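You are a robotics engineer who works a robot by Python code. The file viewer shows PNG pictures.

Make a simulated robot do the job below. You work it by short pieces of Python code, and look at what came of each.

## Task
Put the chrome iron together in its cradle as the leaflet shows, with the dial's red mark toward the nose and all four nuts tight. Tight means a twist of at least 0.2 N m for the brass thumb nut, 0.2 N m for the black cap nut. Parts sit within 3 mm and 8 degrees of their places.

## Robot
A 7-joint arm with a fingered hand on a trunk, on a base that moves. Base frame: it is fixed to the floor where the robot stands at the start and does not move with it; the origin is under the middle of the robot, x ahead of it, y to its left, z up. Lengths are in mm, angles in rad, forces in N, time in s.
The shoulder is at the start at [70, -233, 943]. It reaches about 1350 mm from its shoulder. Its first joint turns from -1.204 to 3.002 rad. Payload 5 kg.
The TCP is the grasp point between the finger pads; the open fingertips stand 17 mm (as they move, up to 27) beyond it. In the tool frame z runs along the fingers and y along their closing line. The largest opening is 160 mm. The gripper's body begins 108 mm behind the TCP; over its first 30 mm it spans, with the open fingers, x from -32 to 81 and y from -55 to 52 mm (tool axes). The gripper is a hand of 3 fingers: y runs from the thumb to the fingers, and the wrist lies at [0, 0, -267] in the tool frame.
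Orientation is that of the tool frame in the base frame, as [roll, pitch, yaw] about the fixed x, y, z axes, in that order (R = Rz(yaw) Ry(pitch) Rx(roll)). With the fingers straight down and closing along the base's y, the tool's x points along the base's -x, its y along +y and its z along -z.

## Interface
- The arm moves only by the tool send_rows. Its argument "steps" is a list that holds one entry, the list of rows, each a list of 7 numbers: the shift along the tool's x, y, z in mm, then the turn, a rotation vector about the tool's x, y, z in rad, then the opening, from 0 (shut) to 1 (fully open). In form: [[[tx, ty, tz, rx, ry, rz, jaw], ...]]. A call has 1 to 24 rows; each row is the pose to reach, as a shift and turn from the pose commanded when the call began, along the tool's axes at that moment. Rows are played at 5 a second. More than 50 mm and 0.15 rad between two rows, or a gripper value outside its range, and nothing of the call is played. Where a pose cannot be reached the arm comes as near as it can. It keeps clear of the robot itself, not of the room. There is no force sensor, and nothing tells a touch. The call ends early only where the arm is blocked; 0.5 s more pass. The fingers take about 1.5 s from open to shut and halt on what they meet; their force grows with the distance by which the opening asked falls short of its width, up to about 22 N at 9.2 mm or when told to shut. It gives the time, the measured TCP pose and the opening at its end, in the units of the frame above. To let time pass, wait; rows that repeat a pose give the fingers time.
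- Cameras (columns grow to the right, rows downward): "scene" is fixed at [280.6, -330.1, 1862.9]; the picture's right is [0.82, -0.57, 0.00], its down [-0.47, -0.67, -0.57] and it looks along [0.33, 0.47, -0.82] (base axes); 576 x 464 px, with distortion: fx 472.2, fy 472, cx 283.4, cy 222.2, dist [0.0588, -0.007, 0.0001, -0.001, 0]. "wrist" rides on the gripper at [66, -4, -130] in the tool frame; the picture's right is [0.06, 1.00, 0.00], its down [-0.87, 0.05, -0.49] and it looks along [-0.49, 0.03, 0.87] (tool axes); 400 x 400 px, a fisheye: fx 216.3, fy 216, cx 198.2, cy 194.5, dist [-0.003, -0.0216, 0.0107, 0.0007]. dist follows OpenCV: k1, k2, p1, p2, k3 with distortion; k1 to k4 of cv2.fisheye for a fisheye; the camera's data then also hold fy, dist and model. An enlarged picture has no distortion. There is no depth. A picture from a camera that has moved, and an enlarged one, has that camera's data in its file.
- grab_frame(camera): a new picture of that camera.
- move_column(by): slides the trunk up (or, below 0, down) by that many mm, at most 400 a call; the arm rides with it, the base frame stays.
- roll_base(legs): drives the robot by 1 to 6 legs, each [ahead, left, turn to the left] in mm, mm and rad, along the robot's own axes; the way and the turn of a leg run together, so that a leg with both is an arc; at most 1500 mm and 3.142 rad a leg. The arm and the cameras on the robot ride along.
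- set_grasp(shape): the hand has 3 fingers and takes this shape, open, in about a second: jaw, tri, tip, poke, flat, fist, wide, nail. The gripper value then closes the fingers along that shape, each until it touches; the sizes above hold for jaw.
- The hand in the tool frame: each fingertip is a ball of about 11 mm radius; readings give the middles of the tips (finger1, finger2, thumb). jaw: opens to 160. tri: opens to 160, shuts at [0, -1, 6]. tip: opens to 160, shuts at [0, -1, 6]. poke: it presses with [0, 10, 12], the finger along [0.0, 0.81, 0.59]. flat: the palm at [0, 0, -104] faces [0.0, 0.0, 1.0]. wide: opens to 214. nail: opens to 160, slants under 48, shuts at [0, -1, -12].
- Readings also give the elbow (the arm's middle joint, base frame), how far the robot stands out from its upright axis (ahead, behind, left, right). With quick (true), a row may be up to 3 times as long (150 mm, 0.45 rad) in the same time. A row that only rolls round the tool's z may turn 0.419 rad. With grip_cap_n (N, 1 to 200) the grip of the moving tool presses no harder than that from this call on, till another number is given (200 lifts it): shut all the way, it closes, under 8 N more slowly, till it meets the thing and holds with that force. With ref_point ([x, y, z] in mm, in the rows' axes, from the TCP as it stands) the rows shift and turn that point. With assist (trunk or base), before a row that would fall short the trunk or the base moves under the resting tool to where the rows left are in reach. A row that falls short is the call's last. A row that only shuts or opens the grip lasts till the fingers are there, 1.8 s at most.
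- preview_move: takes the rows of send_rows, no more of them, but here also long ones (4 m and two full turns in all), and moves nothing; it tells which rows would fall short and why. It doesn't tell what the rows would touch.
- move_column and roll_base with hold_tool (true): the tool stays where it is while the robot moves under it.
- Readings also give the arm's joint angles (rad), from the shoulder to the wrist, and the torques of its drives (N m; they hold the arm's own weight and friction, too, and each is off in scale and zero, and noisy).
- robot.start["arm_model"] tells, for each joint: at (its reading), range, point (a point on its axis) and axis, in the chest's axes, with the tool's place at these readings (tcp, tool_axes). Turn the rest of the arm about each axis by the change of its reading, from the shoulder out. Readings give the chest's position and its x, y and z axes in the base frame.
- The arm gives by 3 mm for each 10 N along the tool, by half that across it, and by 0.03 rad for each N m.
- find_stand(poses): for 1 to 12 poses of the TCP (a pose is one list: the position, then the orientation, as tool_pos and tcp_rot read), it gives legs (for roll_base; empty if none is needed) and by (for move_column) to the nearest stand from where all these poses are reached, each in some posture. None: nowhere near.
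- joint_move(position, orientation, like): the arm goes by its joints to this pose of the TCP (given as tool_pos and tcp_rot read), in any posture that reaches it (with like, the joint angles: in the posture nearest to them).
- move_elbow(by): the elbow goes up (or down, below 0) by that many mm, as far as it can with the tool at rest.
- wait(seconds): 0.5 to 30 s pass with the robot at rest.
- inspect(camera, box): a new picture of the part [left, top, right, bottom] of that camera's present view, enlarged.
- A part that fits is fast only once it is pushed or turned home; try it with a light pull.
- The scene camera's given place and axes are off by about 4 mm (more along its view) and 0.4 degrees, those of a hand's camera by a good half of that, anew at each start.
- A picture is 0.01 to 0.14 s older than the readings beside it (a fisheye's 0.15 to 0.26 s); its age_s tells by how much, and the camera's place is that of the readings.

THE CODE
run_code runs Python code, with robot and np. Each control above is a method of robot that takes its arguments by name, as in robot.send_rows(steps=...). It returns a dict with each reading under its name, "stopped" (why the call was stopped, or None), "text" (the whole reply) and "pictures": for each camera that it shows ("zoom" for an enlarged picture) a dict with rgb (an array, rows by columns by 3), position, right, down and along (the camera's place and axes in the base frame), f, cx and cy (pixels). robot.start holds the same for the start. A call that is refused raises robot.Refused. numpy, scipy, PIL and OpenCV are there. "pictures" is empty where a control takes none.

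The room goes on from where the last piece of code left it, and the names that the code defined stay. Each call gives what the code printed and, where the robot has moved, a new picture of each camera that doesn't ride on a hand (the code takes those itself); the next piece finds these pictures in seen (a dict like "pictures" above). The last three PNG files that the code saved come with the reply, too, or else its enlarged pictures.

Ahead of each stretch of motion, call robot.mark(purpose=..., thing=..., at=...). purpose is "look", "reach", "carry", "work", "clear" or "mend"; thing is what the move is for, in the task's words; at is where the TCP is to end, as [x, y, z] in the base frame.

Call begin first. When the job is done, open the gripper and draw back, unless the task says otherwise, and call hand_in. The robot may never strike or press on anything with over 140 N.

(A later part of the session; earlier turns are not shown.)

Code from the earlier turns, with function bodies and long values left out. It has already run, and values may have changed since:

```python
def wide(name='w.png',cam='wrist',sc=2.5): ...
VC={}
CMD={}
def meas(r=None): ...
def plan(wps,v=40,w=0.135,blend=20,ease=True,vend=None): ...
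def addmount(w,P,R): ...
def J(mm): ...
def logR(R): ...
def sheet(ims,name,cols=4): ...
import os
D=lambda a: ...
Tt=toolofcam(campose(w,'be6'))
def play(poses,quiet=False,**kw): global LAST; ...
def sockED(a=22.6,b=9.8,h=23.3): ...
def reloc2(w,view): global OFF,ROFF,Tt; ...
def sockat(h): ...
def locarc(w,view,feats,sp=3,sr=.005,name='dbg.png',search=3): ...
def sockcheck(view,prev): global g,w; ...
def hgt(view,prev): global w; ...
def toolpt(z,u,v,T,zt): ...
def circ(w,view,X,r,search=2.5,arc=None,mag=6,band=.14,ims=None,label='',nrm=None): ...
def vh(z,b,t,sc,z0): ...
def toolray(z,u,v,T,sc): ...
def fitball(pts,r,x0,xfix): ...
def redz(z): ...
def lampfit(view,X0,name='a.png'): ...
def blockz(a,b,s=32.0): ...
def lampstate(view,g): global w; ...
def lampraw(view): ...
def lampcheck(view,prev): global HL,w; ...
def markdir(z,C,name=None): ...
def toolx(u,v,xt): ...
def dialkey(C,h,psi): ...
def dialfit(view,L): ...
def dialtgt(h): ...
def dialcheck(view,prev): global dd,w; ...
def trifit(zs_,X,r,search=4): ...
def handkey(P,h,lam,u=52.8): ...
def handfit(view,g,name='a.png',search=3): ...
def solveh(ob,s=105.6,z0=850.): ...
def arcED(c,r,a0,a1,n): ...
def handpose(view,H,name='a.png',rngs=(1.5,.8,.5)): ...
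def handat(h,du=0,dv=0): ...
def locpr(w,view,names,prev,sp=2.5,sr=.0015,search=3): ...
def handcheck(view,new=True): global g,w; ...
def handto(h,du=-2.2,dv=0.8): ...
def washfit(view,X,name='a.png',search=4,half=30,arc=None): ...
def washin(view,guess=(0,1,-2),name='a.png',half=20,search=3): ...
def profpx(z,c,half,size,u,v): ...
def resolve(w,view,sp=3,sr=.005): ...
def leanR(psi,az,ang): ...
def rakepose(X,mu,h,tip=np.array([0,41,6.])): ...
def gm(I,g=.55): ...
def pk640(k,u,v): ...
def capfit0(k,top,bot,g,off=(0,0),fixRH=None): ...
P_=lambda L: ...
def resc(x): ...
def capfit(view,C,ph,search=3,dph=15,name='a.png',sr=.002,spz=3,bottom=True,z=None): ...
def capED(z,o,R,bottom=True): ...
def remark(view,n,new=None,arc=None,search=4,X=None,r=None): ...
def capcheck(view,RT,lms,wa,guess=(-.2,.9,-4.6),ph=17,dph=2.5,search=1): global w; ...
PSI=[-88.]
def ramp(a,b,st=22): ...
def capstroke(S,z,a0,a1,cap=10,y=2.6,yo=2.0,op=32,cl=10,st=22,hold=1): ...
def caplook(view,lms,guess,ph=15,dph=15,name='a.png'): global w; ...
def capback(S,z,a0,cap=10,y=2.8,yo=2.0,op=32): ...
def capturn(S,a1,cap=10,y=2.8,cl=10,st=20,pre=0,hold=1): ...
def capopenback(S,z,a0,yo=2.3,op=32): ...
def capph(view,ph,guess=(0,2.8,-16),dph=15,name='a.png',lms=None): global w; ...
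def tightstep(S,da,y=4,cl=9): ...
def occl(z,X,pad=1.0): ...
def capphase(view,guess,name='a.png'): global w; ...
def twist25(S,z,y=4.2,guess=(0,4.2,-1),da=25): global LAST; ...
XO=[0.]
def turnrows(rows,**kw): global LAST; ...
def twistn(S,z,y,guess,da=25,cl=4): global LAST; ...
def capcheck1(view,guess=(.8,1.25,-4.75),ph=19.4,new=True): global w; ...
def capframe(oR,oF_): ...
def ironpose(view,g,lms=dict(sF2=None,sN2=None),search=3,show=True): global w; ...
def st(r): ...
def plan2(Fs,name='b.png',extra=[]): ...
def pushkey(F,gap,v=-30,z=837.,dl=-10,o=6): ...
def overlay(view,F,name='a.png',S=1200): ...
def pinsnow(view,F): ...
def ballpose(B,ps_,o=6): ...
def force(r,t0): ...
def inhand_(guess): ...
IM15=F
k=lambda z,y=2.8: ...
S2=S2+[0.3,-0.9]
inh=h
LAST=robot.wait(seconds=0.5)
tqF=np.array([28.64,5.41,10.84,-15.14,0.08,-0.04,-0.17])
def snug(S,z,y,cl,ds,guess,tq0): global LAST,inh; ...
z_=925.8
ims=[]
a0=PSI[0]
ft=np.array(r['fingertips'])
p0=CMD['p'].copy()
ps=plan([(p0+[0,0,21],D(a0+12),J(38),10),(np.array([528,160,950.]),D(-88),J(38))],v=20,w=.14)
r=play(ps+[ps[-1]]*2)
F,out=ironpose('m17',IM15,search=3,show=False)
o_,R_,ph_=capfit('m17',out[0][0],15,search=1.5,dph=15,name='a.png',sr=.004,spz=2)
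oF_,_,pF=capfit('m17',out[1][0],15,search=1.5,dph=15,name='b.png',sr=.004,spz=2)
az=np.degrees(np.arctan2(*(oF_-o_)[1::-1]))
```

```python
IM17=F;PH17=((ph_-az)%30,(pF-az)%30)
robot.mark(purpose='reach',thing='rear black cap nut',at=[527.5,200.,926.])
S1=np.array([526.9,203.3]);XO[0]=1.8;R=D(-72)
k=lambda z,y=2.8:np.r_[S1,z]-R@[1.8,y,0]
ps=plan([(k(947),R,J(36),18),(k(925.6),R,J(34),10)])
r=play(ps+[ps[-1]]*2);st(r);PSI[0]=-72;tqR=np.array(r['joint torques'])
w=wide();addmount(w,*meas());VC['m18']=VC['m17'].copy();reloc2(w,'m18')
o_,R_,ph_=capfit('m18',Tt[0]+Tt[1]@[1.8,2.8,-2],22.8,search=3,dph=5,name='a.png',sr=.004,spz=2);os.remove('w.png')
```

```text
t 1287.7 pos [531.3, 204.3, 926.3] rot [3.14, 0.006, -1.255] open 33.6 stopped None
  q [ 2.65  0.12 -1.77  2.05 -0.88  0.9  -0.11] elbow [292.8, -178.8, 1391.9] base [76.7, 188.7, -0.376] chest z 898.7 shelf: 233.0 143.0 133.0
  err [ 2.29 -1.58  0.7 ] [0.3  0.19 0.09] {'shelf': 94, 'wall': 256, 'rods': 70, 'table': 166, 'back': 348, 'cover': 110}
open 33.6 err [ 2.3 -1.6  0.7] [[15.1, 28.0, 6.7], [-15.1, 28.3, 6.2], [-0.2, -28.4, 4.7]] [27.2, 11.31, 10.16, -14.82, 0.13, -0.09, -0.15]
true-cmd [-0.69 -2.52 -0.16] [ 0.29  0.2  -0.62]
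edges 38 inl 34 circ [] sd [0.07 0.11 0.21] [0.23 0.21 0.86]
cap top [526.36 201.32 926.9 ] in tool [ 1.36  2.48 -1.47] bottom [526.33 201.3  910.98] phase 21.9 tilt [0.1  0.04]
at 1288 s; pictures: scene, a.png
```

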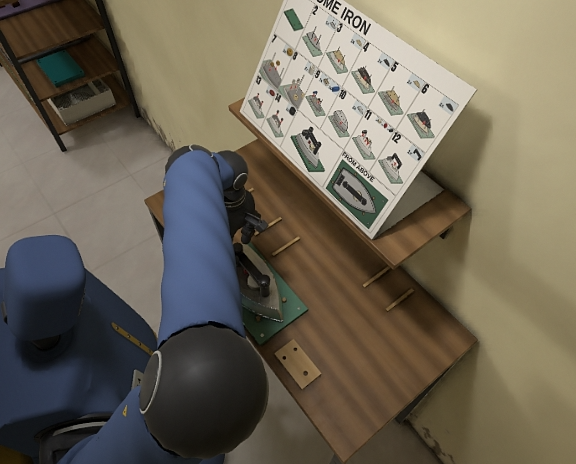

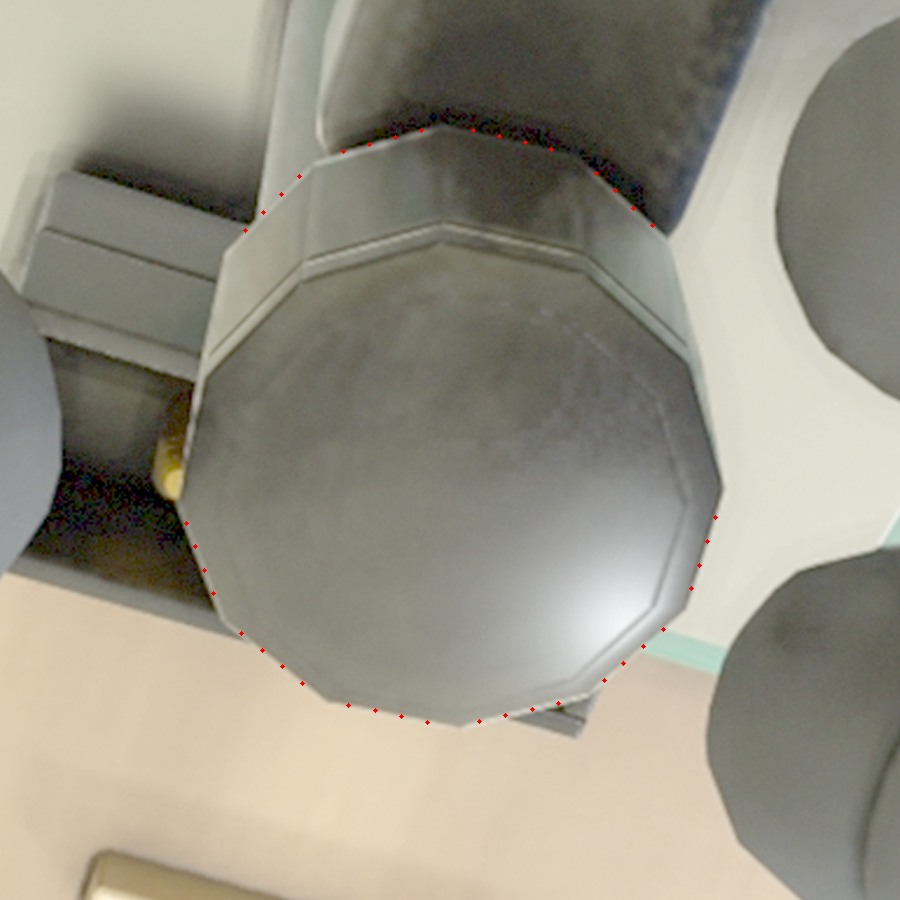

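```python
robot.mark(purpose='work',thing='rear black cap nut',at=[527.5,200.,925.])
XO[0]=2.2;z_=925.0;inh=4.5;ims=[]
turnrows([(S1,z_,-72,3.0,27),(S1,z_,-72,3.2,20),(S1,z_,-72,3.3,12),(S1,z_,-72,3.3,4),(S1,z_,-72,3.3,4)],grip_cap_n=200)
for i in range(2):
    t=snug(S1,z_,3.3,4,(5,11,14,14,14),(2,5,-1),tqR);ft=LAST['fingertips']
    if t>0.2 or ft[0][1]<12.5: break
sheet(ims,'a.png',2)
```

```text
t 1290.0 psi -72 err [ 3.54 -0.61  1.7 ] [0.01 0.16 0.15] open 16.0 q7 -0.112 tq [23.66, 11.12, 8.31, -7.86, -0.2, 1.98, 0.2] [[14.3, 19.4, 6.0], [-15.2, 6.6, 2.3], [0.3, -12.2, 1.7]]
t 1291.5 psi -86 err [ 2.76 -0.22  2.2 ] [0.16 0.16 0.34] open 10.6 q7 0.119 tq [26.22, 9.58, 8.31, -9.8, -0.63, 1.01, -0.21] [[14.9, 19.8, 7.3], [-15.4, -0.8, -0.4], [0.3, -12.6, 2.6]]
true-cmd [ 2.   -0.21  3.64] [0.18 0.21 0.35]
psi -85.7 phase 12.0 in hand 7.7 score 2.78 min 2.69 tool [ 3.5   6.32 -1.  ]
   lag 3.2 tq7 [-0.22, -0.3] open 10.5 [[14.9, 19.8, 7.3], [-15.4, -0.8, -0.4], [0.3, -12.6, 2.6]] rot [0.15 0.27 0.23] force [-3.99 -4.16 -5.3 ]
t 1293.8 psi -100 err [ 2.67 -1.99  4.8 ] [0.35 0.03 0.76] open 9.9 q7 0.346 tq [27.45, 8.46, 10.76, -9.8, -0.24, 1.98, -0.08] [[15.0, 18.2, 6.9], [-15.4, 0.9, -0.7], [0.2, -13.5, 3.5]]
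true-cmd [ 3.07 -1.73  1.85] [0.39 0.03 0.65]
psi -99.3 phase 22.0 in hand 1.3 score 3.39 min 3.00 tool [ 3.81  6.12 -1.01]
   lag 23.7 tq7 [-0.03, -0.04] open 10.3 [[15.0, 18.2, 6.9], [-15.4, 0.9, -0.7], [0.2, -13.5, 3.5]] rot [ 0.46 -0.04  0.65] force [-3.44 -9.37 -2.96]
at 1295 s; pictures: scene, a.png
```

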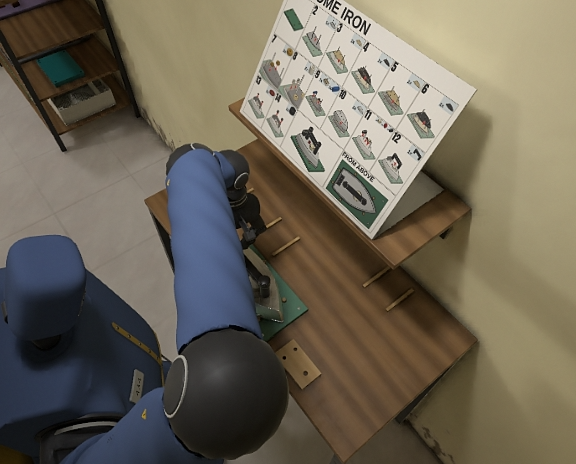

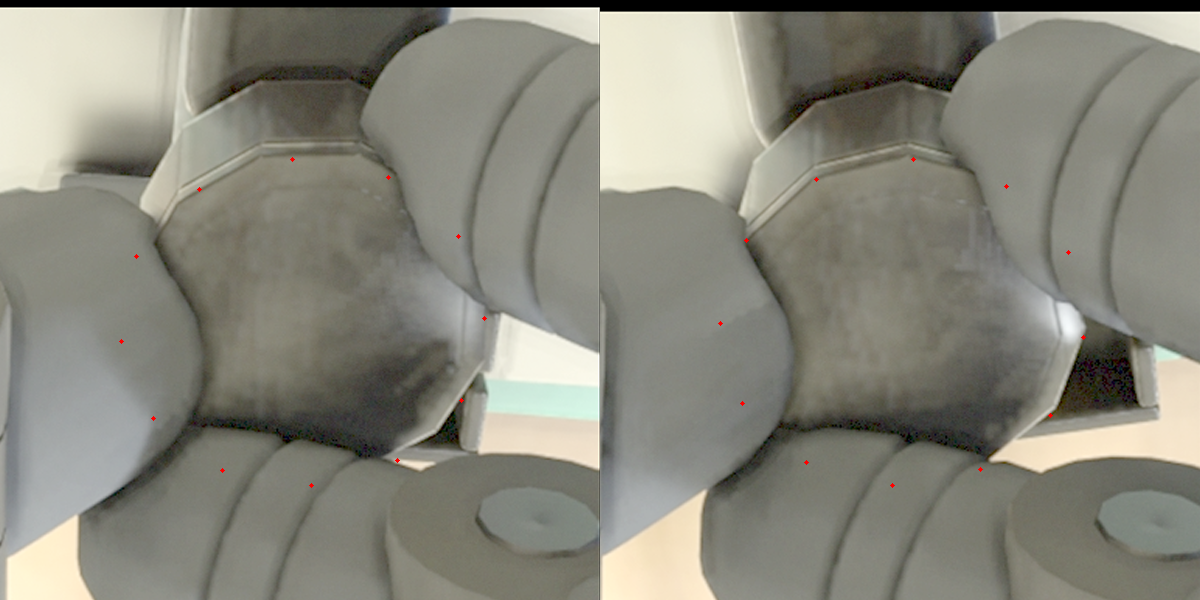

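```python
ims=[];inh=1.3;XO[0]=2.6
t=snug(S1,z_,4.3,4,(5,11,14,14,14),(3.5,6.3,0.5),tqR)
sheet(ims,'a.png',1)
```

```text
t 1296.1 psi -114 err [ 1.01 -3.03  3.7 ] [0.8  0.12 0.73] open 10.7 q7 0.579 tq [27.46, 8.48, 11.5, -10.77, 0.35, 1.34, -0.02] [[14.7, 19.0, 7.3], [-14.8, 4.2, 1.1], [0.2, -13.5, 3.5]]
true-cmd [ 2.34 -1.87  2.94] [0.73 0.14 0.61]
psi -113.4 phase 23.0 in hand 16.4 score 3.45 min 2.99 tool [3.58 6.48 0.5 ]
   lag 15.1 tq7 [0.0, -0.06] open 10.7 [[14.7, 19.0, 7.3], [-14.8, 4.2, 1.1], [0.2, -13.5, 3.5]] rot [0.62 0.27 0.67] force [-1.94 -8.08 -3.05]
at 1297 s; pictures: scene, a.png
```

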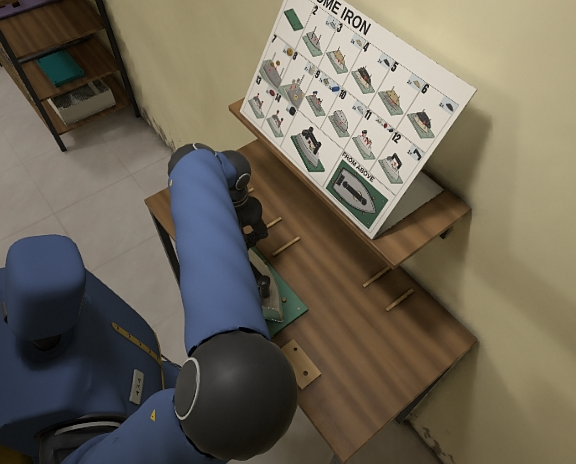

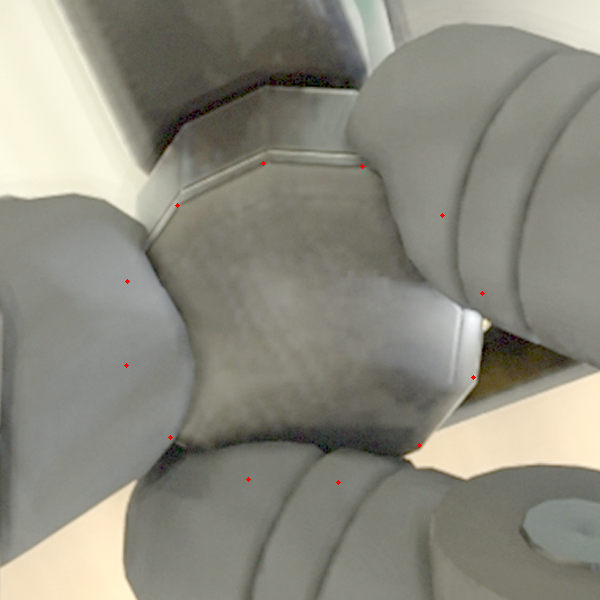

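```python
ims=[]
for i in range(2):
    t=snug(S1,z_-.3,4.3,4,(5,11,14,14,14),(3.3,6.3,0.5),tqR);ft=LAST['fingertips']
    if t>0.2 or ft[0][1]<13: break
sheet(ims,'a.png',2)
```

```text
t 1298.3 psi -128 err [ 1.91 -2.    1.3 ] [0.42 0.08 0.35] open 11.0 q7 0.82 tq [28.58, 8.51, 11.38, -10.89, 0.07, 1.11, -0.14] [[14.9, 20.0, 6.5], [-14.1, 5.0, 2.2], [0.2, -13.5, 3.5]]
true-cmd [ 2.5  -1.81  1.09] [0.64 0.03 0.26]
psi -127.7 phase 20.0 in hand 27.7 score 3.23 min 2.88 tool [3.86 6.37 0.5 ]
   lag 11.3 tq7 [-0.13, -0.13] open 11.3 [[14.9, 20.0, 6.5], [-14.1, 5.0, 2.2], [0.2, -13.5, 3.5]] rot [0.42 0.08 0.23] force [-4.85 -6.75 -0.55]
t 1300.5 psi -142 err [ 2.8  -1.61  2.  ] [0.13 0.17 0.42] open 11.6 q7 1.049 tq [29.2, 7.76, 10.3, -7.72, -0.23, 2.45, -0.15] [[15.5, 20.8, 6.9], [-15.1, 2.4, 1.0], [0.2, -13.5, 3.5]]
true-cmd [ 2.05 -2.19  1.5 ] [0.04 0.15 0.56]
psi -141.4 phase 4.0 in hand 25.4 score 3.14 min 2.85 tool [5.39 5.92 0.5 ]
   lag -2.3 tq7 [-0.32, -0.3] open 9.6 [[14.7, 22.0, 7.9], [-14.6, 7.4, 2.7], [-0.2, -14.5, 3.2]] rot [0.12 0.09 0.25] force [-13.15  -5.62  -6.63]
at 1302 s; pictures: scene, a.png
```

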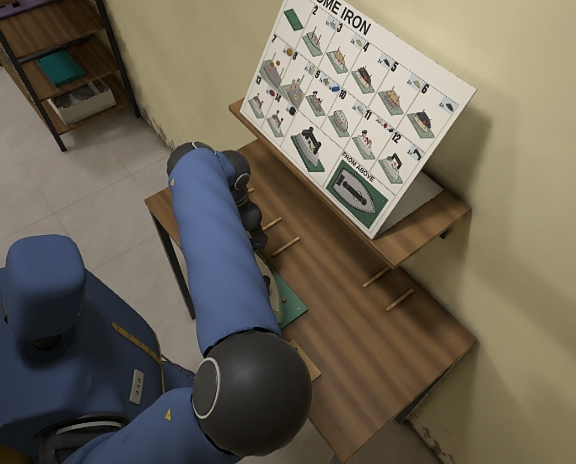

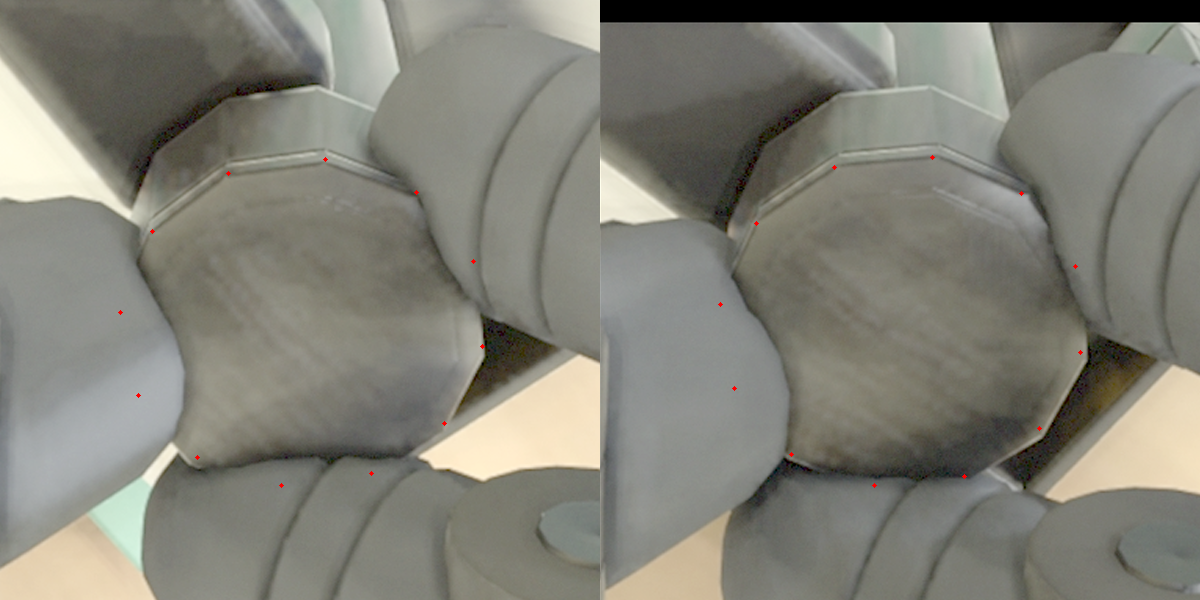

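```python
a0=PSI[0]
r=turnrows([(S1,925.2,a0,4.6,10,3.4),(S1,925.8,a0,4.6,15,3.6),(S1,926.4,a0,4.2,21,3.2),(S1,927,a0,3.4,28,2.6),(S1,927.6,a0,2.8,34,2)])
ft=np.array(r['fingertips']);assert ft[0,1]>23 and ft[1,1]>23 and ft[2,1]<-25
XO[0]=1.6;A=list(ramp(a0,-86,18))
r=turnrows([(S1,927.6,a,2.8,34) for a in A]+[(S1,925,-86,2.8,33),(S1,923.6,-86,2.8,33),(S1,923.6,-86,2.8,33),(S1,923.6,-86,2.8,33)]);tqR=np.array(r['joint torques'])
w=wide();addmount(w,*meas());VC['m19']=VC['m17'].copy();reloc2(w,'m19')
oF_,_,pF=capfit('m19',IM17[0]+IM17[1]@[105.3,0,0],28.8,search=3,dph=7.5,name='b.png',sr=.002,spz=2)
o_,R_,ph_=capfit('m19',Tt[0]+Tt[1]@[1.6,2.8,-3.5],15,search=3,dph=15,name='a.png',sr=.004,spz=2)
az=np.degrees(np.arctan2(*(oF_-o_)[1::-1]));print('az',az,'rel phases',(ph_-az)%30,(pF-az)%30,'before',PH17)
```

```text
t 1306.0 psi -142 err [ 0.9  -1.12  0.8 ] [ 0.14 -0.03  0.31] open 33.4 q7 1.058 tq [30.79, 10.61, 12.44, -14.09, -0.03, 0.11, -0.14] [[14.9, 27.9, 5.7], [-15.1, 27.2, 6.1], [0.7, -29.6, 5.0]]
t 1308.1 psi -86 err [ 0.82 -1.49  1.2 ] [0.34 0.12 0.11] open 33.9 q7 0.127 tq [27.77, 11.55, 10.45, -14.97, 0.03, -0.1, -0.12] [[14.9, 27.9, 5.7], [-15.1, 27.2, 6.1], [0.7, -29.6, 5.0]]
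true-cmd [-0.84 -2.83  2.25] [ 0.24  0.21 -0.77]
edges 38 inl 37 circ [] sd [0.03 0.07 0.18] [0.11 0.11 0.66]
cap top [529.25  94.95 929.8 ] in tool [107.16   5.55  -4.4 ] bottom [529.26  94.96 913.88] phase 29.1 tilt [-0.02 -0.03]
edges 47 inl 46 circ [] sd [0.04 0.11 0.2 ] [0.22 0.18 0.78]
cap top [524.83 199.36 929.26] in tool [ 2.66  4.08 -3.41] bottom [524.82 199.36 913.34] phase 29.9 tilt [0.02 0.02]
az -87.5734896411931 rel phases 27.45619226570321 26.689015351795405 before (np.float64(21.51958344875578), np.float64(26.455894736141957))
at 1308 s; pictures: scene, w.png, b.png, a.png
```

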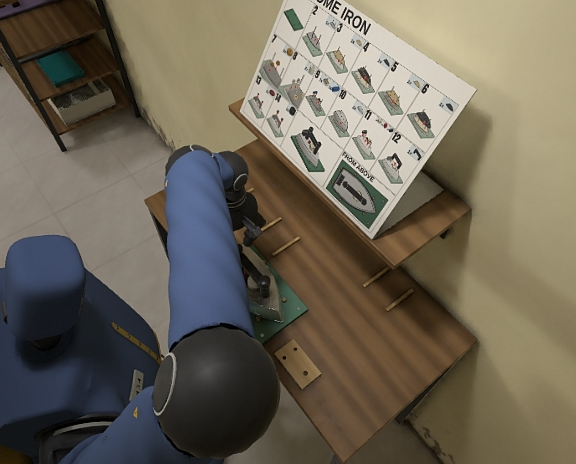

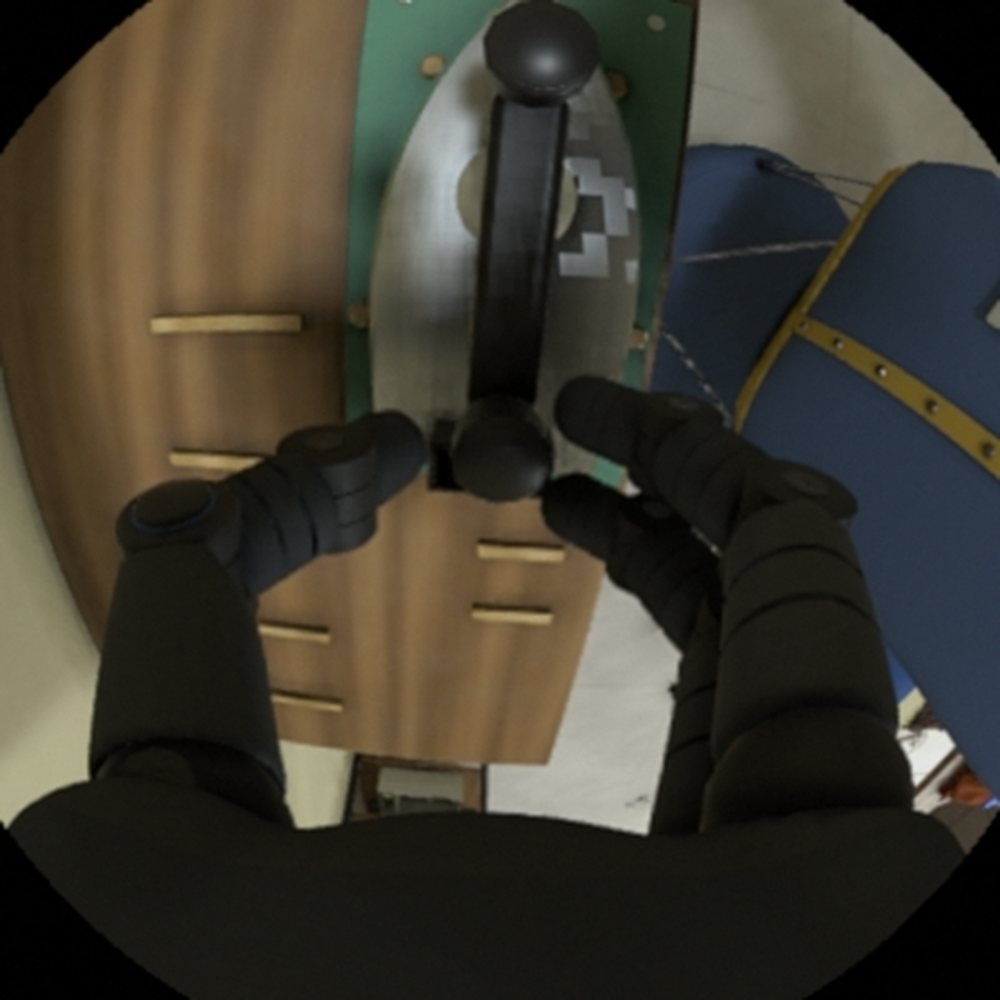

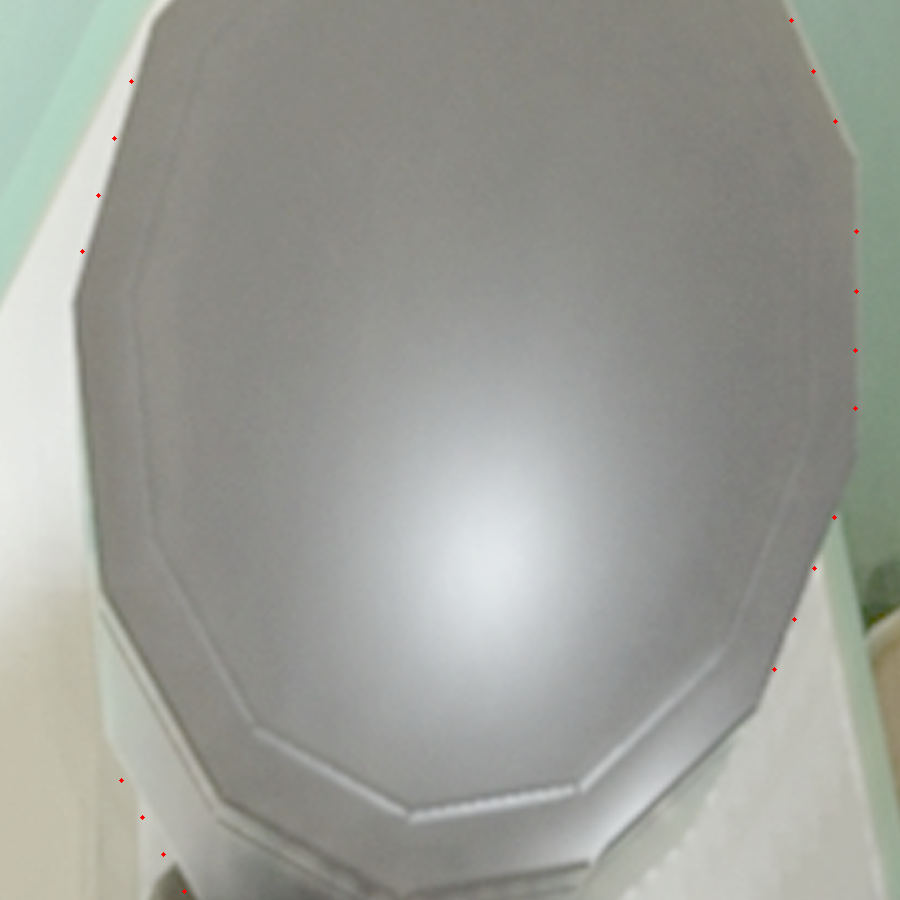

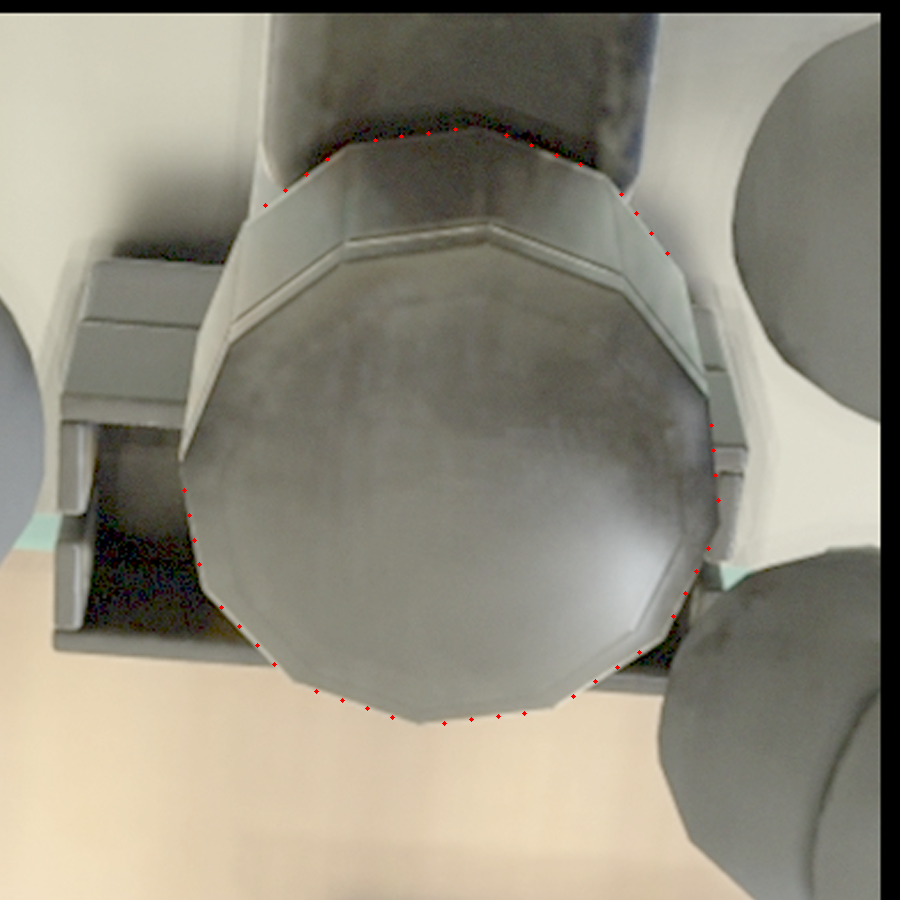

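```python
S1=S1+[-1.0,-1.15];XO[0]=1.3;z_=923.8;inh=(29.9+86.7)%30;ims=[]
turnrows([(S1,z_,-86,3.0,27),(S1,z_,-86,3.2,20),(S1,z_,-86,3.3,12),(S1,z_,-86,3.3,4),(S1,z_,-86,3.3,4)],grip_cap_n=200)
for i in range(2):
    t=snug(S1,z_,3.3,4,(5,11,14,14,14),(1.5,5,-2.5),tqR);ft=LAST['fingertips']
    if t>0.25 or ft[0][1]<12.5: break
sheet(ims,'a.png',2)
```

```text
t 1310.2 psi -86 err [ 1.1  -2.08  3.7 ] [0.23 0.05 0.11] open 15.3 q7 0.122 tq [25.67, 8.35, 9.85, -10.67, 0.1, 0.9, 0.0] [[15.1, 14.4, 4.9], [-15.5, 13.1, 4.4], [0.7, -16.2, 3.6]]
t 1311.7 psi -100 err [ 0.82 -0.86  1.8 ] [-0.74 -0.26  0.65] open 11.0 q7 0.344 tq [27.01, 11.37, 9.51, -10.42, -0.55, 1.52, 0.15] [[15.1, 14.4, 4.9], [-15.3, 6.8, 2.6], [-0.4, -15.1, 3.2]]
true-cmd [ 2.24 -0.62  1.21] [-0.82 -0.25  0.7 ]
psi -99.3 phase 22.0 in hand 1.3 score 3.38 min 3.05 tool [ 0.55  4.14 -2.51]
   lag 4.7 tq7 [0.11, 0.12] open 10.1 [[15.1, 14.4, 4.9], [-15.3, 7.6, 4.3], [0.6, -14.5, 3.7]] rot [-0.92 -0.28  0.65] force [-5.45 -5.04 -3.41]
t 1315.3 psi -114 err [ 0.66 -1.9   2.8 ] [-0.13 -0.29  0.9 ] open 10.5 q7 0.581 tq [27.08, 8.99, 10.29, -9.72, -0.4, 1.79, -0.08] [[15.4, 12.4, 5.3], [-15.0, 10.8, 5.4], [-0.7, -15.5, 3.7]]
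true-cmd [ 1.22 -0.29  2.3 ] [-0.22 -0.34  0.85]
psi -113.1 phase 18.0 in hand 11.1 score 3.61 min 2.88 tool [ 0.34  4.84 -2.5 ]
   lag 9.8 tq7 [-0.03, -0.14] open 10.5 [[15.4, 12.4, 5.3], [-15.0, 10.8, 5.4], [-0.7, -15.5, 3.7]] rot [-0.28 -0.35  0.61] force [-4.81 -6.73 -5.02]
at 1317 s; pictures: scene, a.png
```

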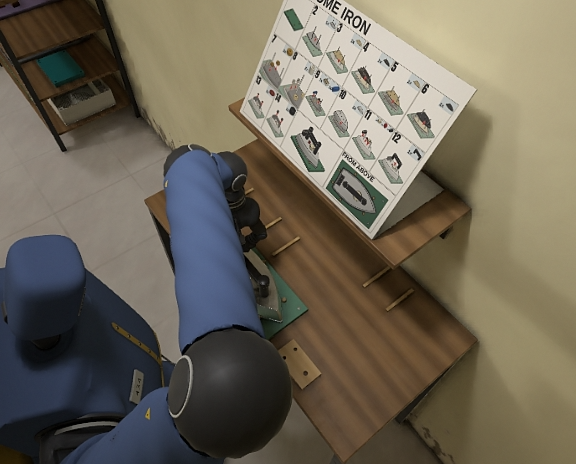

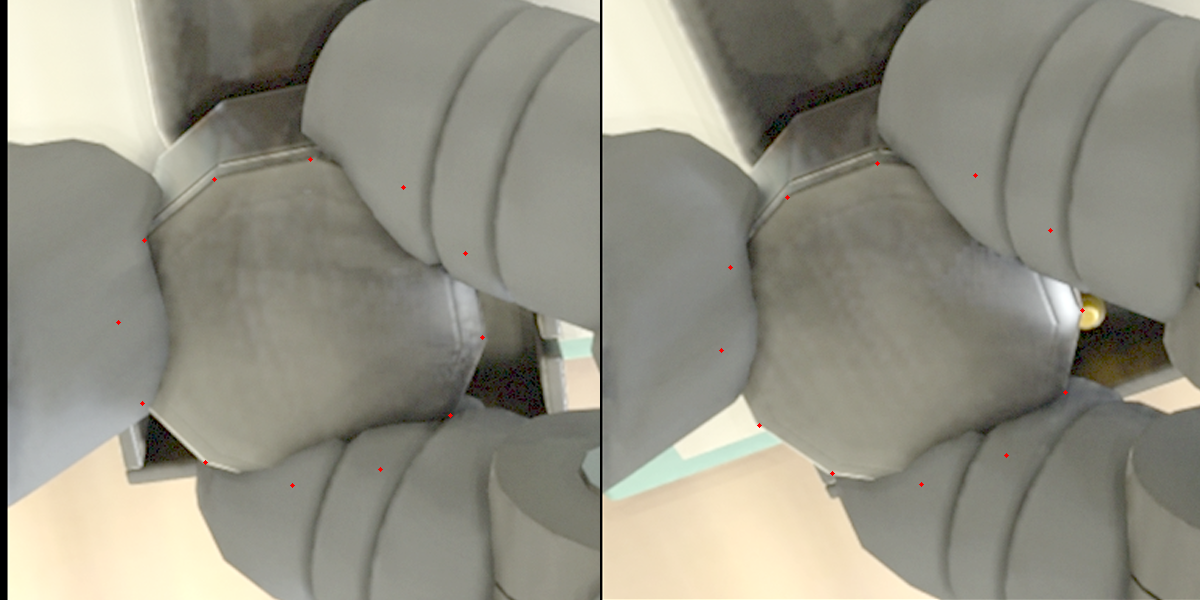

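```python
XO[0]=2.8;ims=[]
t=snug(S1,z_,3.6,4,(4,9,12,12,12),(1.8,5,-2.),tqR)
sheet(ims,'a.png',1)
```

```text
t 1318.9 psi -126 err [-0.36 -4.7   1.6 ] [ 0.46 -0.44 -0.11] open 9.2 q7 0.803 tq [27.37, 6.05, 12.73, -13.02, 2.03, -0.58, -0.49] [[15.2, 10.3, 4.3], [-14.5, 14.7, 6.1], [-0.1, -14.0, 4.7]]
true-cmd [-1.09 -3.61  0.49] [ 0.42 -0.45 -0.16]
psi -126.2 phase 20.0 in hand 26.2 score 2.27 min 2.10 tool [-0.44  4.65 -1.98]
   lag 15.0 tq7 [-0.4, -0.38] open 9.2 [[15.2, 10.3, 4.3], [-14.5, 14.7, 6.1], [-0.1, -14.0, 4.7]] rot [ 0.36 -0.38  0.01] force [ 6.24 -5.53 -3.88]
at 1321 s; pictures: scene, a.png
```

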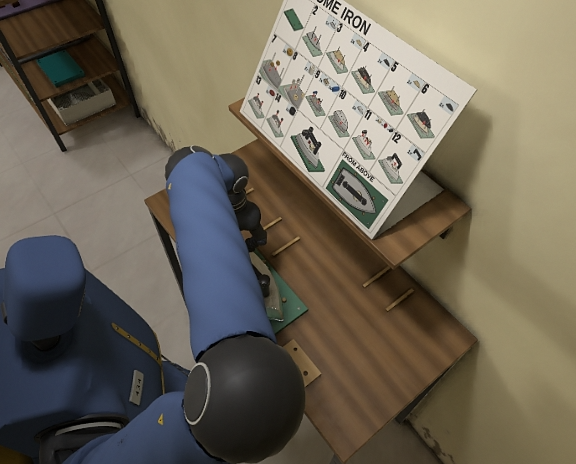

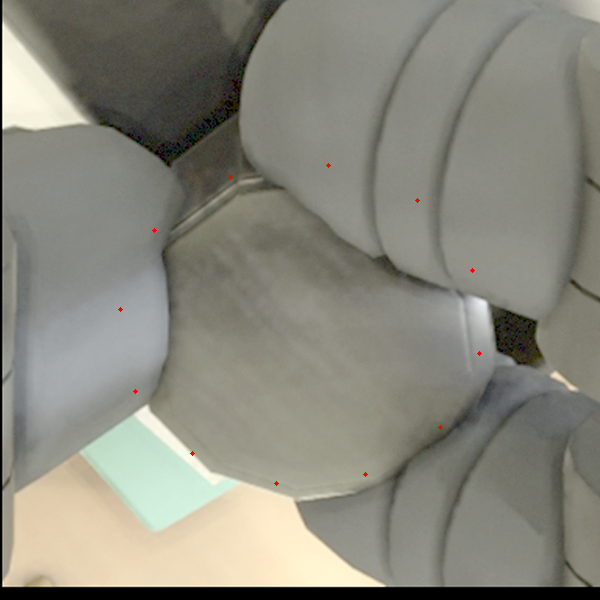

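```python
a0=PSI[0]
r=turnrows([(S1,924.2,a0-1,4.2,12,1.5),(S1,925,a0-1,4.0,18,1),(S1,926,a0-1,3.6,25,1),(S1,927,a0-1,2.8,34,1)])
ft=np.array(r['fingertips']);assert ft[0,1]>23 and ft[1,1]>23 and ft[2,1]<-25
XO[0]=7.3;A=list(ramp(a0-1,-76,18));n=len(A)
r=turnrows([(S1,927.4,a,2.8-2.3*(i+1)/n,36,1+6.3*(i+1)/n) for i,a in enumerate(A)]+[(S1,925,-76,.5,35),(S1,923.8,-76,.5,35),(S1,923.8,-76,.5,35),(S1,923.8,-76,.5,35)]);tqR=np.array(r['joint torques'])
def both(view,guess):
    global w
    w=wide();os.remove('w.png');addmount(w,*meas());VC[view]=VC['m17'].copy();reloc2(w,view)
    oF_,_,pF=capfit(view,IM17[0]+IM17[1]@[105.6,-1,0],28.8,search=3.5,dph=7.5,name=None,sr=.002,spz=2)
    o_,R_,ph_=capfit(view,Tt[0]+Tt[1]@np.array(guess,float),15,search=3,dph=15,name='a.png',sr=.004,spz=2)
    az=np.degrees(np.arctan2(*(oF_-o_)[1::-1]));print('az',az,'rel phases',(ph_-az)%30,(pF-az)%30,'in hand',(ph_-np.degrees(np.arctan2(Tt[1][1,0],Tt[1][0,0])))%30);return o_,ph_
o_,ph_=both('m20',(7.3,.5,-3.3))
```

```text
t 1324.2 psi -127 err [ 1.66 -1.46 -1.  ] [0.35 0.28 0.15] open 32.4 q7 0.808 tq [30.09, 10.49, 11.56, -14.25, 0.09, 0.08, -0.18] [[14.5, 27.0, 7.5], [-14.6, 26.8, 6.6], [-0.8, -28.7, 5.1]]
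t 1326.1 psi -76 err [ 0.38 -1.95  1.6 ] [0.35 0.24 0.2 ] open 33.8 q7 -0.026 tq [27.41, 11.38, 11.19, -14.33, 0.04, 0.0, -0.16] [[15.4, 28.1, 6.8], [-15.3, 27.6, 7.3], [0.6, -29.9, 5.1]]
true-cmd [ 0.1  -1.32  1.55] [ 0.42  0.14 -0.58]
edges 35 inl 34 circ [] sd [0.04 0.09 0.19] [0.11 0.11 0.65]
cap top [531.11  97.5  928.69] in tool [108.97  19.43  -4.17] bottom [531.11  97.5  912.77] phase 0.2 tilt [ 0.01 -0.01]
edges 41 inl 38 circ [] sd [0.05 0.11 0.22] [0.23 0.2  0.85]
cap top [525.76 202.26 928.53] in tool [ 5.83  0.33 -3.22] bottom [525.73 202.24 912.61] phase 22.3 tilt [0.08 0.07]
az -87.07429530282654 rel phases 19.386026600024223 27.31814640962817 in hand 8.896173249332634
at 1326 s; pictures: scene, a.png
```

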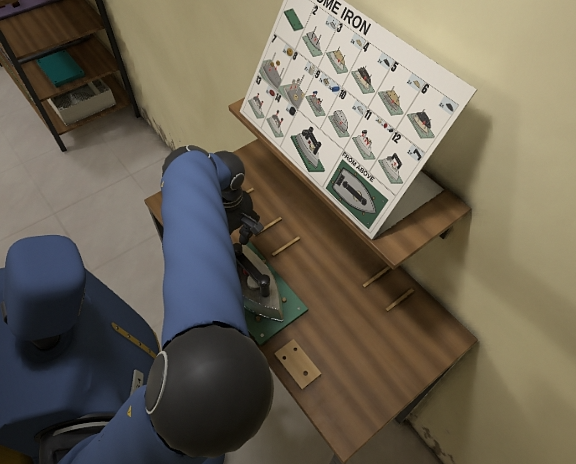

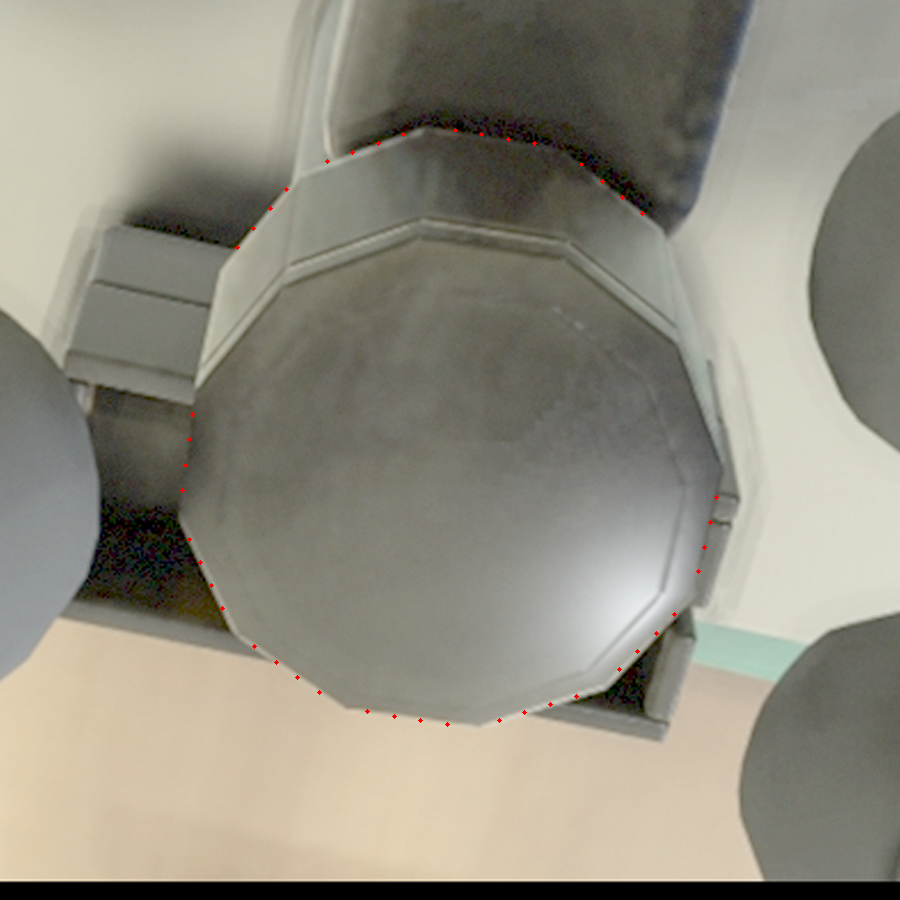

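```python
S1=S1+[0.0,1.2];z_=923.8;inh=8.9;ims=[]
turnrows([(S1,z_,-76,.4,29),(S1,z_,-76,.4,22),(S1,z_,-76,.4,15),(S1,z_,-76,.4,9),(S1,z_,-76,.4,9)],grip_cap_n=200)
print('force',CMD['R'].T@force(LAST,tqR))
t=snug(S1,z_,.4,9,(5,11,14,14,14),(7.3,.6,-2.5),tqR)
sheet(ims,'a.png',1)
```

```text
t 1328.2 psi -76 err [ 1.78 -1.03  0.8 ] [0.31 0.17 0.37] open 18.0 q7 -0.028 tq [28.73, 11.16, 11.06, -13.05, -0.1, 1.19, -0.14] [[14.3, 21.0, 5.9], [-15.1, 7.6, 2.1], [0.6, -18.7, 4.5]]
force [-0.84 -3.68  1.03]
t 1329.6 psi -90 err [ 1.4  -1.65  0.9 ] [ 0.23 -0.15  0.62] open 16.0 q7 0.201 tq [27.46, 9.51, 13.02, -12.73, 0.98, 1.15, -0.01] [[14.3, 21.0, 5.9], [-15.1, 7.6, 2.1], [0.6, -18.7, 4.5]]
true-cmd [ 2.48 -2.53  0.28] [ 0.34 -0.14  0.71]
psi -89.3 phase 23.0 in hand 22.3 score 3.18 min 2.73 tool [ 5.68  2.18 -2.49]
   lag 13.4 tq7 [-0.03, -0.1] open 16.0 [[14.3, 21.0, 5.9], [-15.1, 7.6, 2.1], [0.6, -18.7, 4.5]] rot [ 0.29 -0.03  0.45] force [ 2.32 -4.82 -0.89]
at 1331 s; pictures: scene, a.png
```

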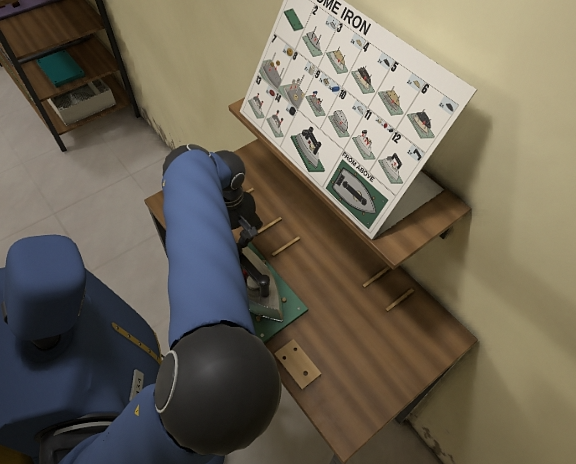

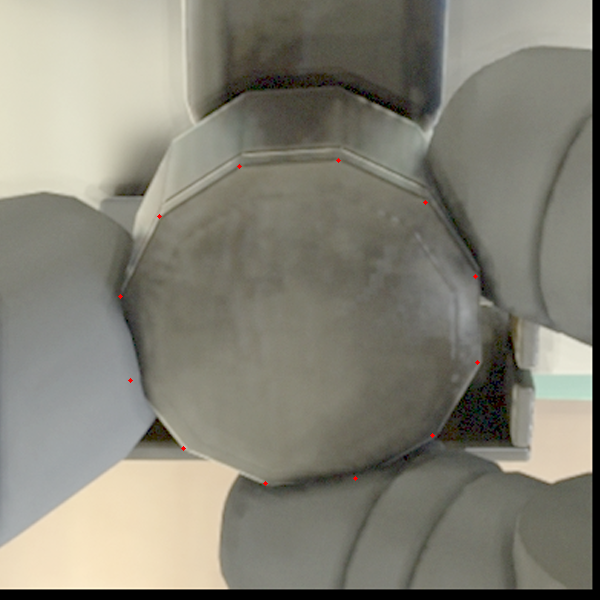

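```python
ims=[];XO[0]=7.6
turnrows([(S1,z_,PSI[0],1.0,2)])
t=snug(S1,z_,1.0,2,(5,11,14,14,14),(6.3,2.2,-2.5),tqR)
sheet(ims,'a.png',1)
```

```text
t 1332.6 psi -90 err [ 1.1  -2.15  0.7 ] [ 0.29 -0.03  0.45] open 15.9 q7 0.204 tq [27.81, 9.99, 12.99, -14.85, 1.15, 0.48, -0.19] [[14.3, 21.0, 5.9], [-15.1, 7.6, 2.1], [0.6, -18.7, 4.5]]
t 1333.7 psi -104 err [ 1.09 -1.58  1.2 ] [ 0.52 -0.03  0.41] open 15.3 q7 0.435 tq [30.13, 11.95, 13.32, -13.85, 0.1, 0.89, 0.02] [[14.3, 21.0, 5.9], [-15.6, 5.6, 2.7], [0.0, -17.6, 3.6]]
true-cmd [1.45 0.37 0.38] [ 0.51 -0.04  0.42]
psi -103.6 phase 26.0 in hand 9.6 score 3.28 min 2.90 tool [ 6.98  2.45 -2.51]
   lag 17.3 tq7 [-0.06, -0.02] open 14.9 [[14.3, 21.0, 5.9], [-15.6, 5.6, 2.7], [0.0, -17.6, 3.6]] rot [ 0.52 -0.03  0.41] force [-1.43 -5.45  5.41]
at 1335 s; pictures: scene, a.png
```

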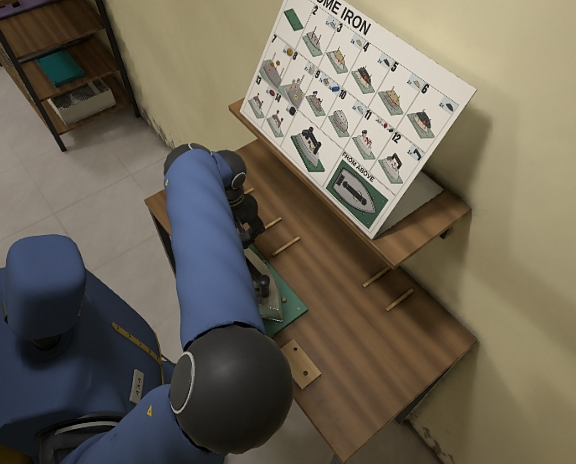

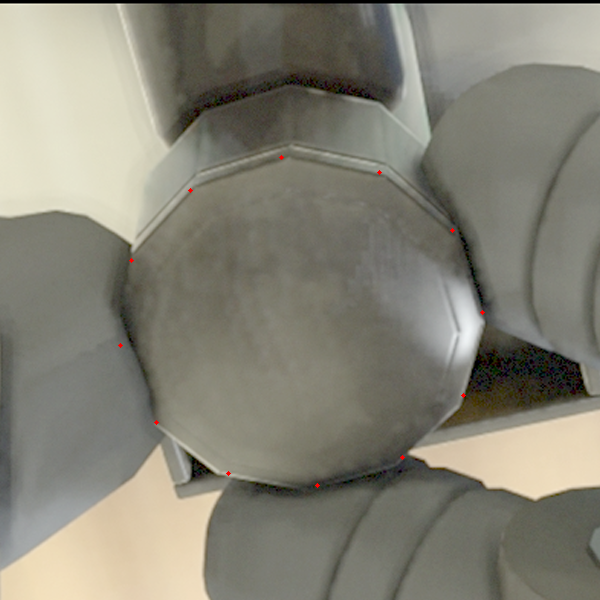

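```python
ims=[];a=PSI[0]
def creep(S,z,y,cl,tot,n,tq0,guess):
    global LAST
    a=PSI[0];r=turnrows([(S,z,a-tot*(i+1)/n,y,cl) for i in range(n)]);t=[r['joint torques'][6]]
    for i in range(2): LAST=robot.wait(seconds=0.5);t.append(LAST['joint torques'][6])
    Fh=CMD['R'].T@force(LAST,tq0);inhand_(guess)
    print('   tq7',t,'on nut %.2f'%(np.mean(t)+.17+(guess[0]*Fh[1]-guess[1]*Fh[0])/1000),'rot',np.degrees(logR(meas()[1]@CMD['R'].T)),'force',Fh,LAST['opening'],LAST['fingertips'])
creep(S1,z_,1.0,2,3.5,7,tqR,(7,2.4,-2.5))
sheet(ims,'a.png',1)
```

```text
t 1336.5 psi -107.5 err [ 1.06 -1.    0.7 ] [0.24 0.2  0.53] open 15.4 q7 0.489 tq [29.45, 10.33, 12.92, -13.59, 0.59, 0.61, -0.08] [[14.3, 21.0, 5.9], [-15.3, 4.8, 1.5], [0.0, -17.6, 3.6]]
true-cmd [ 1.28 -0.45  0.48] [0.21 0.22 0.33]
psi -107.2 phase 23.0 in hand 10.2 score 3.29 min 2.91 tool [ 7.38  2.28 -2.5 ]
   tq7 [-0.08, -0.04, -0.11] on nut 0.07 rot [0.3  0.18 0.41] force [-0.01 -3.04  1.4 ] 15.5 [[14.3, 21.0, 5.9], [-14.9, 4.2, 1.3], [0.0, -17.6, 3.6]]
at 1338 s; pictures: scene, a.png
```

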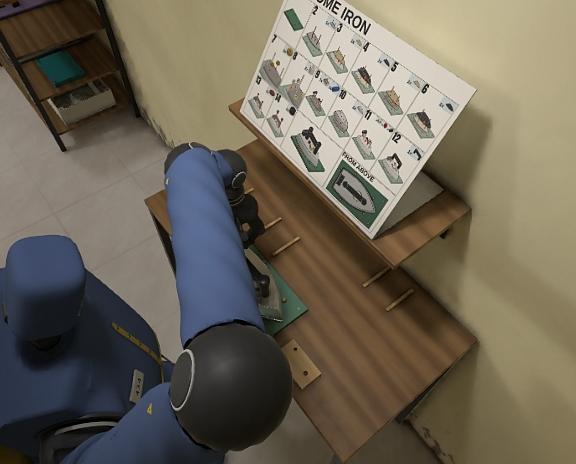

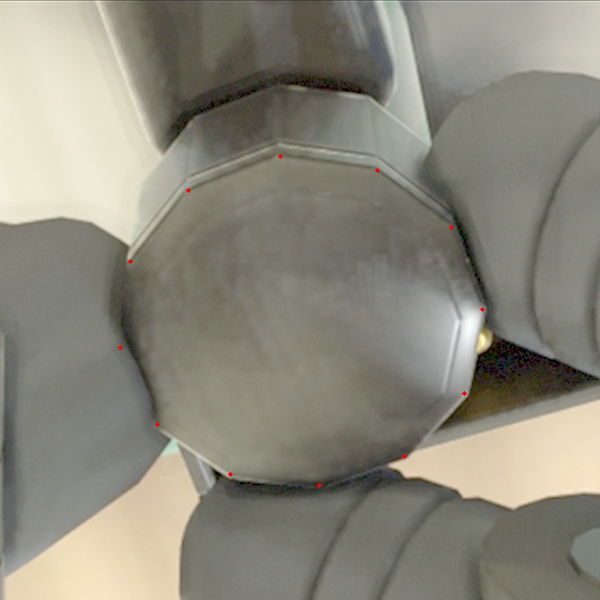

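```python
a0=PSI[0]
r=turnrows([(S1,924.2,a0,1.0,16),(S1,925,a0,1.0,24),(S1,926,a0,1.2,34,6.5)])
ft=np.array(r['fingertips']);assert ft[0,1]>23 and ft[1,1]>23 and ft[2,1]<-25
XO[0]=2.3;A=list(ramp(a0,-74,16));n=len(A)
r=turnrows([(S1,926.4,a,1.2+1.6*(i+1)/n,35,6.5-4.2*(i+1)/n) for i,a in enumerate(A)]+[(S1,924.4,-74,2.8,34)]*3);tqR=np.array(r['joint torques'])
o_,ph_=both('m21',(2.3,2.8,-2.8))
```

```text
t 1340.1 psi -107.5 err [-0.2  -2.09  0.8 ] [0.24 0.2  0.36] open 32.9 q7 0.49 tq [28.8, 10.53, 10.87, -15.19, 0.07, -0.08, -0.2] [[14.5, 27.0, 6.3], [-15.3, 25.7, 6.8], [-0.6, -27.4, 4.9]]
t 1341.9 psi -74 err [-0.66 -0.63  1.4 ] [0.2  0.33 0.26] open 34.9 q7 -0.072 tq [27.99, 11.36, 10.05, -14.58, -0.01, -0.08, -0.23] [[15.2, 27.6, 7.2], [-14.7, 26.8, 5.6], [0.3, -28.8, 5.1]]
true-cmd [-0.61 -2.57  1.11] [ 0.16  0.24 -0.57]
edges 35 inl 35 circ [] sd [0.04 0.08 0.19] [0.11 0.11 0.67]
cap top [530.72  96.29 928.75] in tool [104.49  25.36  -3.55] bottom [530.72  96.29 912.83] phase 0.3 tilt [-0.01  0.  ]
edges 39 inl 38 circ [] sd [0.06 0.11 0.21] [0.23 0.21 0.86]
cap top [525.59 201.16 928.51] in tool [ 2.04  2.4  -3.  ] bottom [525.58 201.15 912.59] phase 22.3 tilt [0.03 0.03]
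az -87.19972747535805 rel phases 19.475141831244798 27.457619321214338 in hand 6.843888948705043
at 1342 s; pictures: scene, a.png
```

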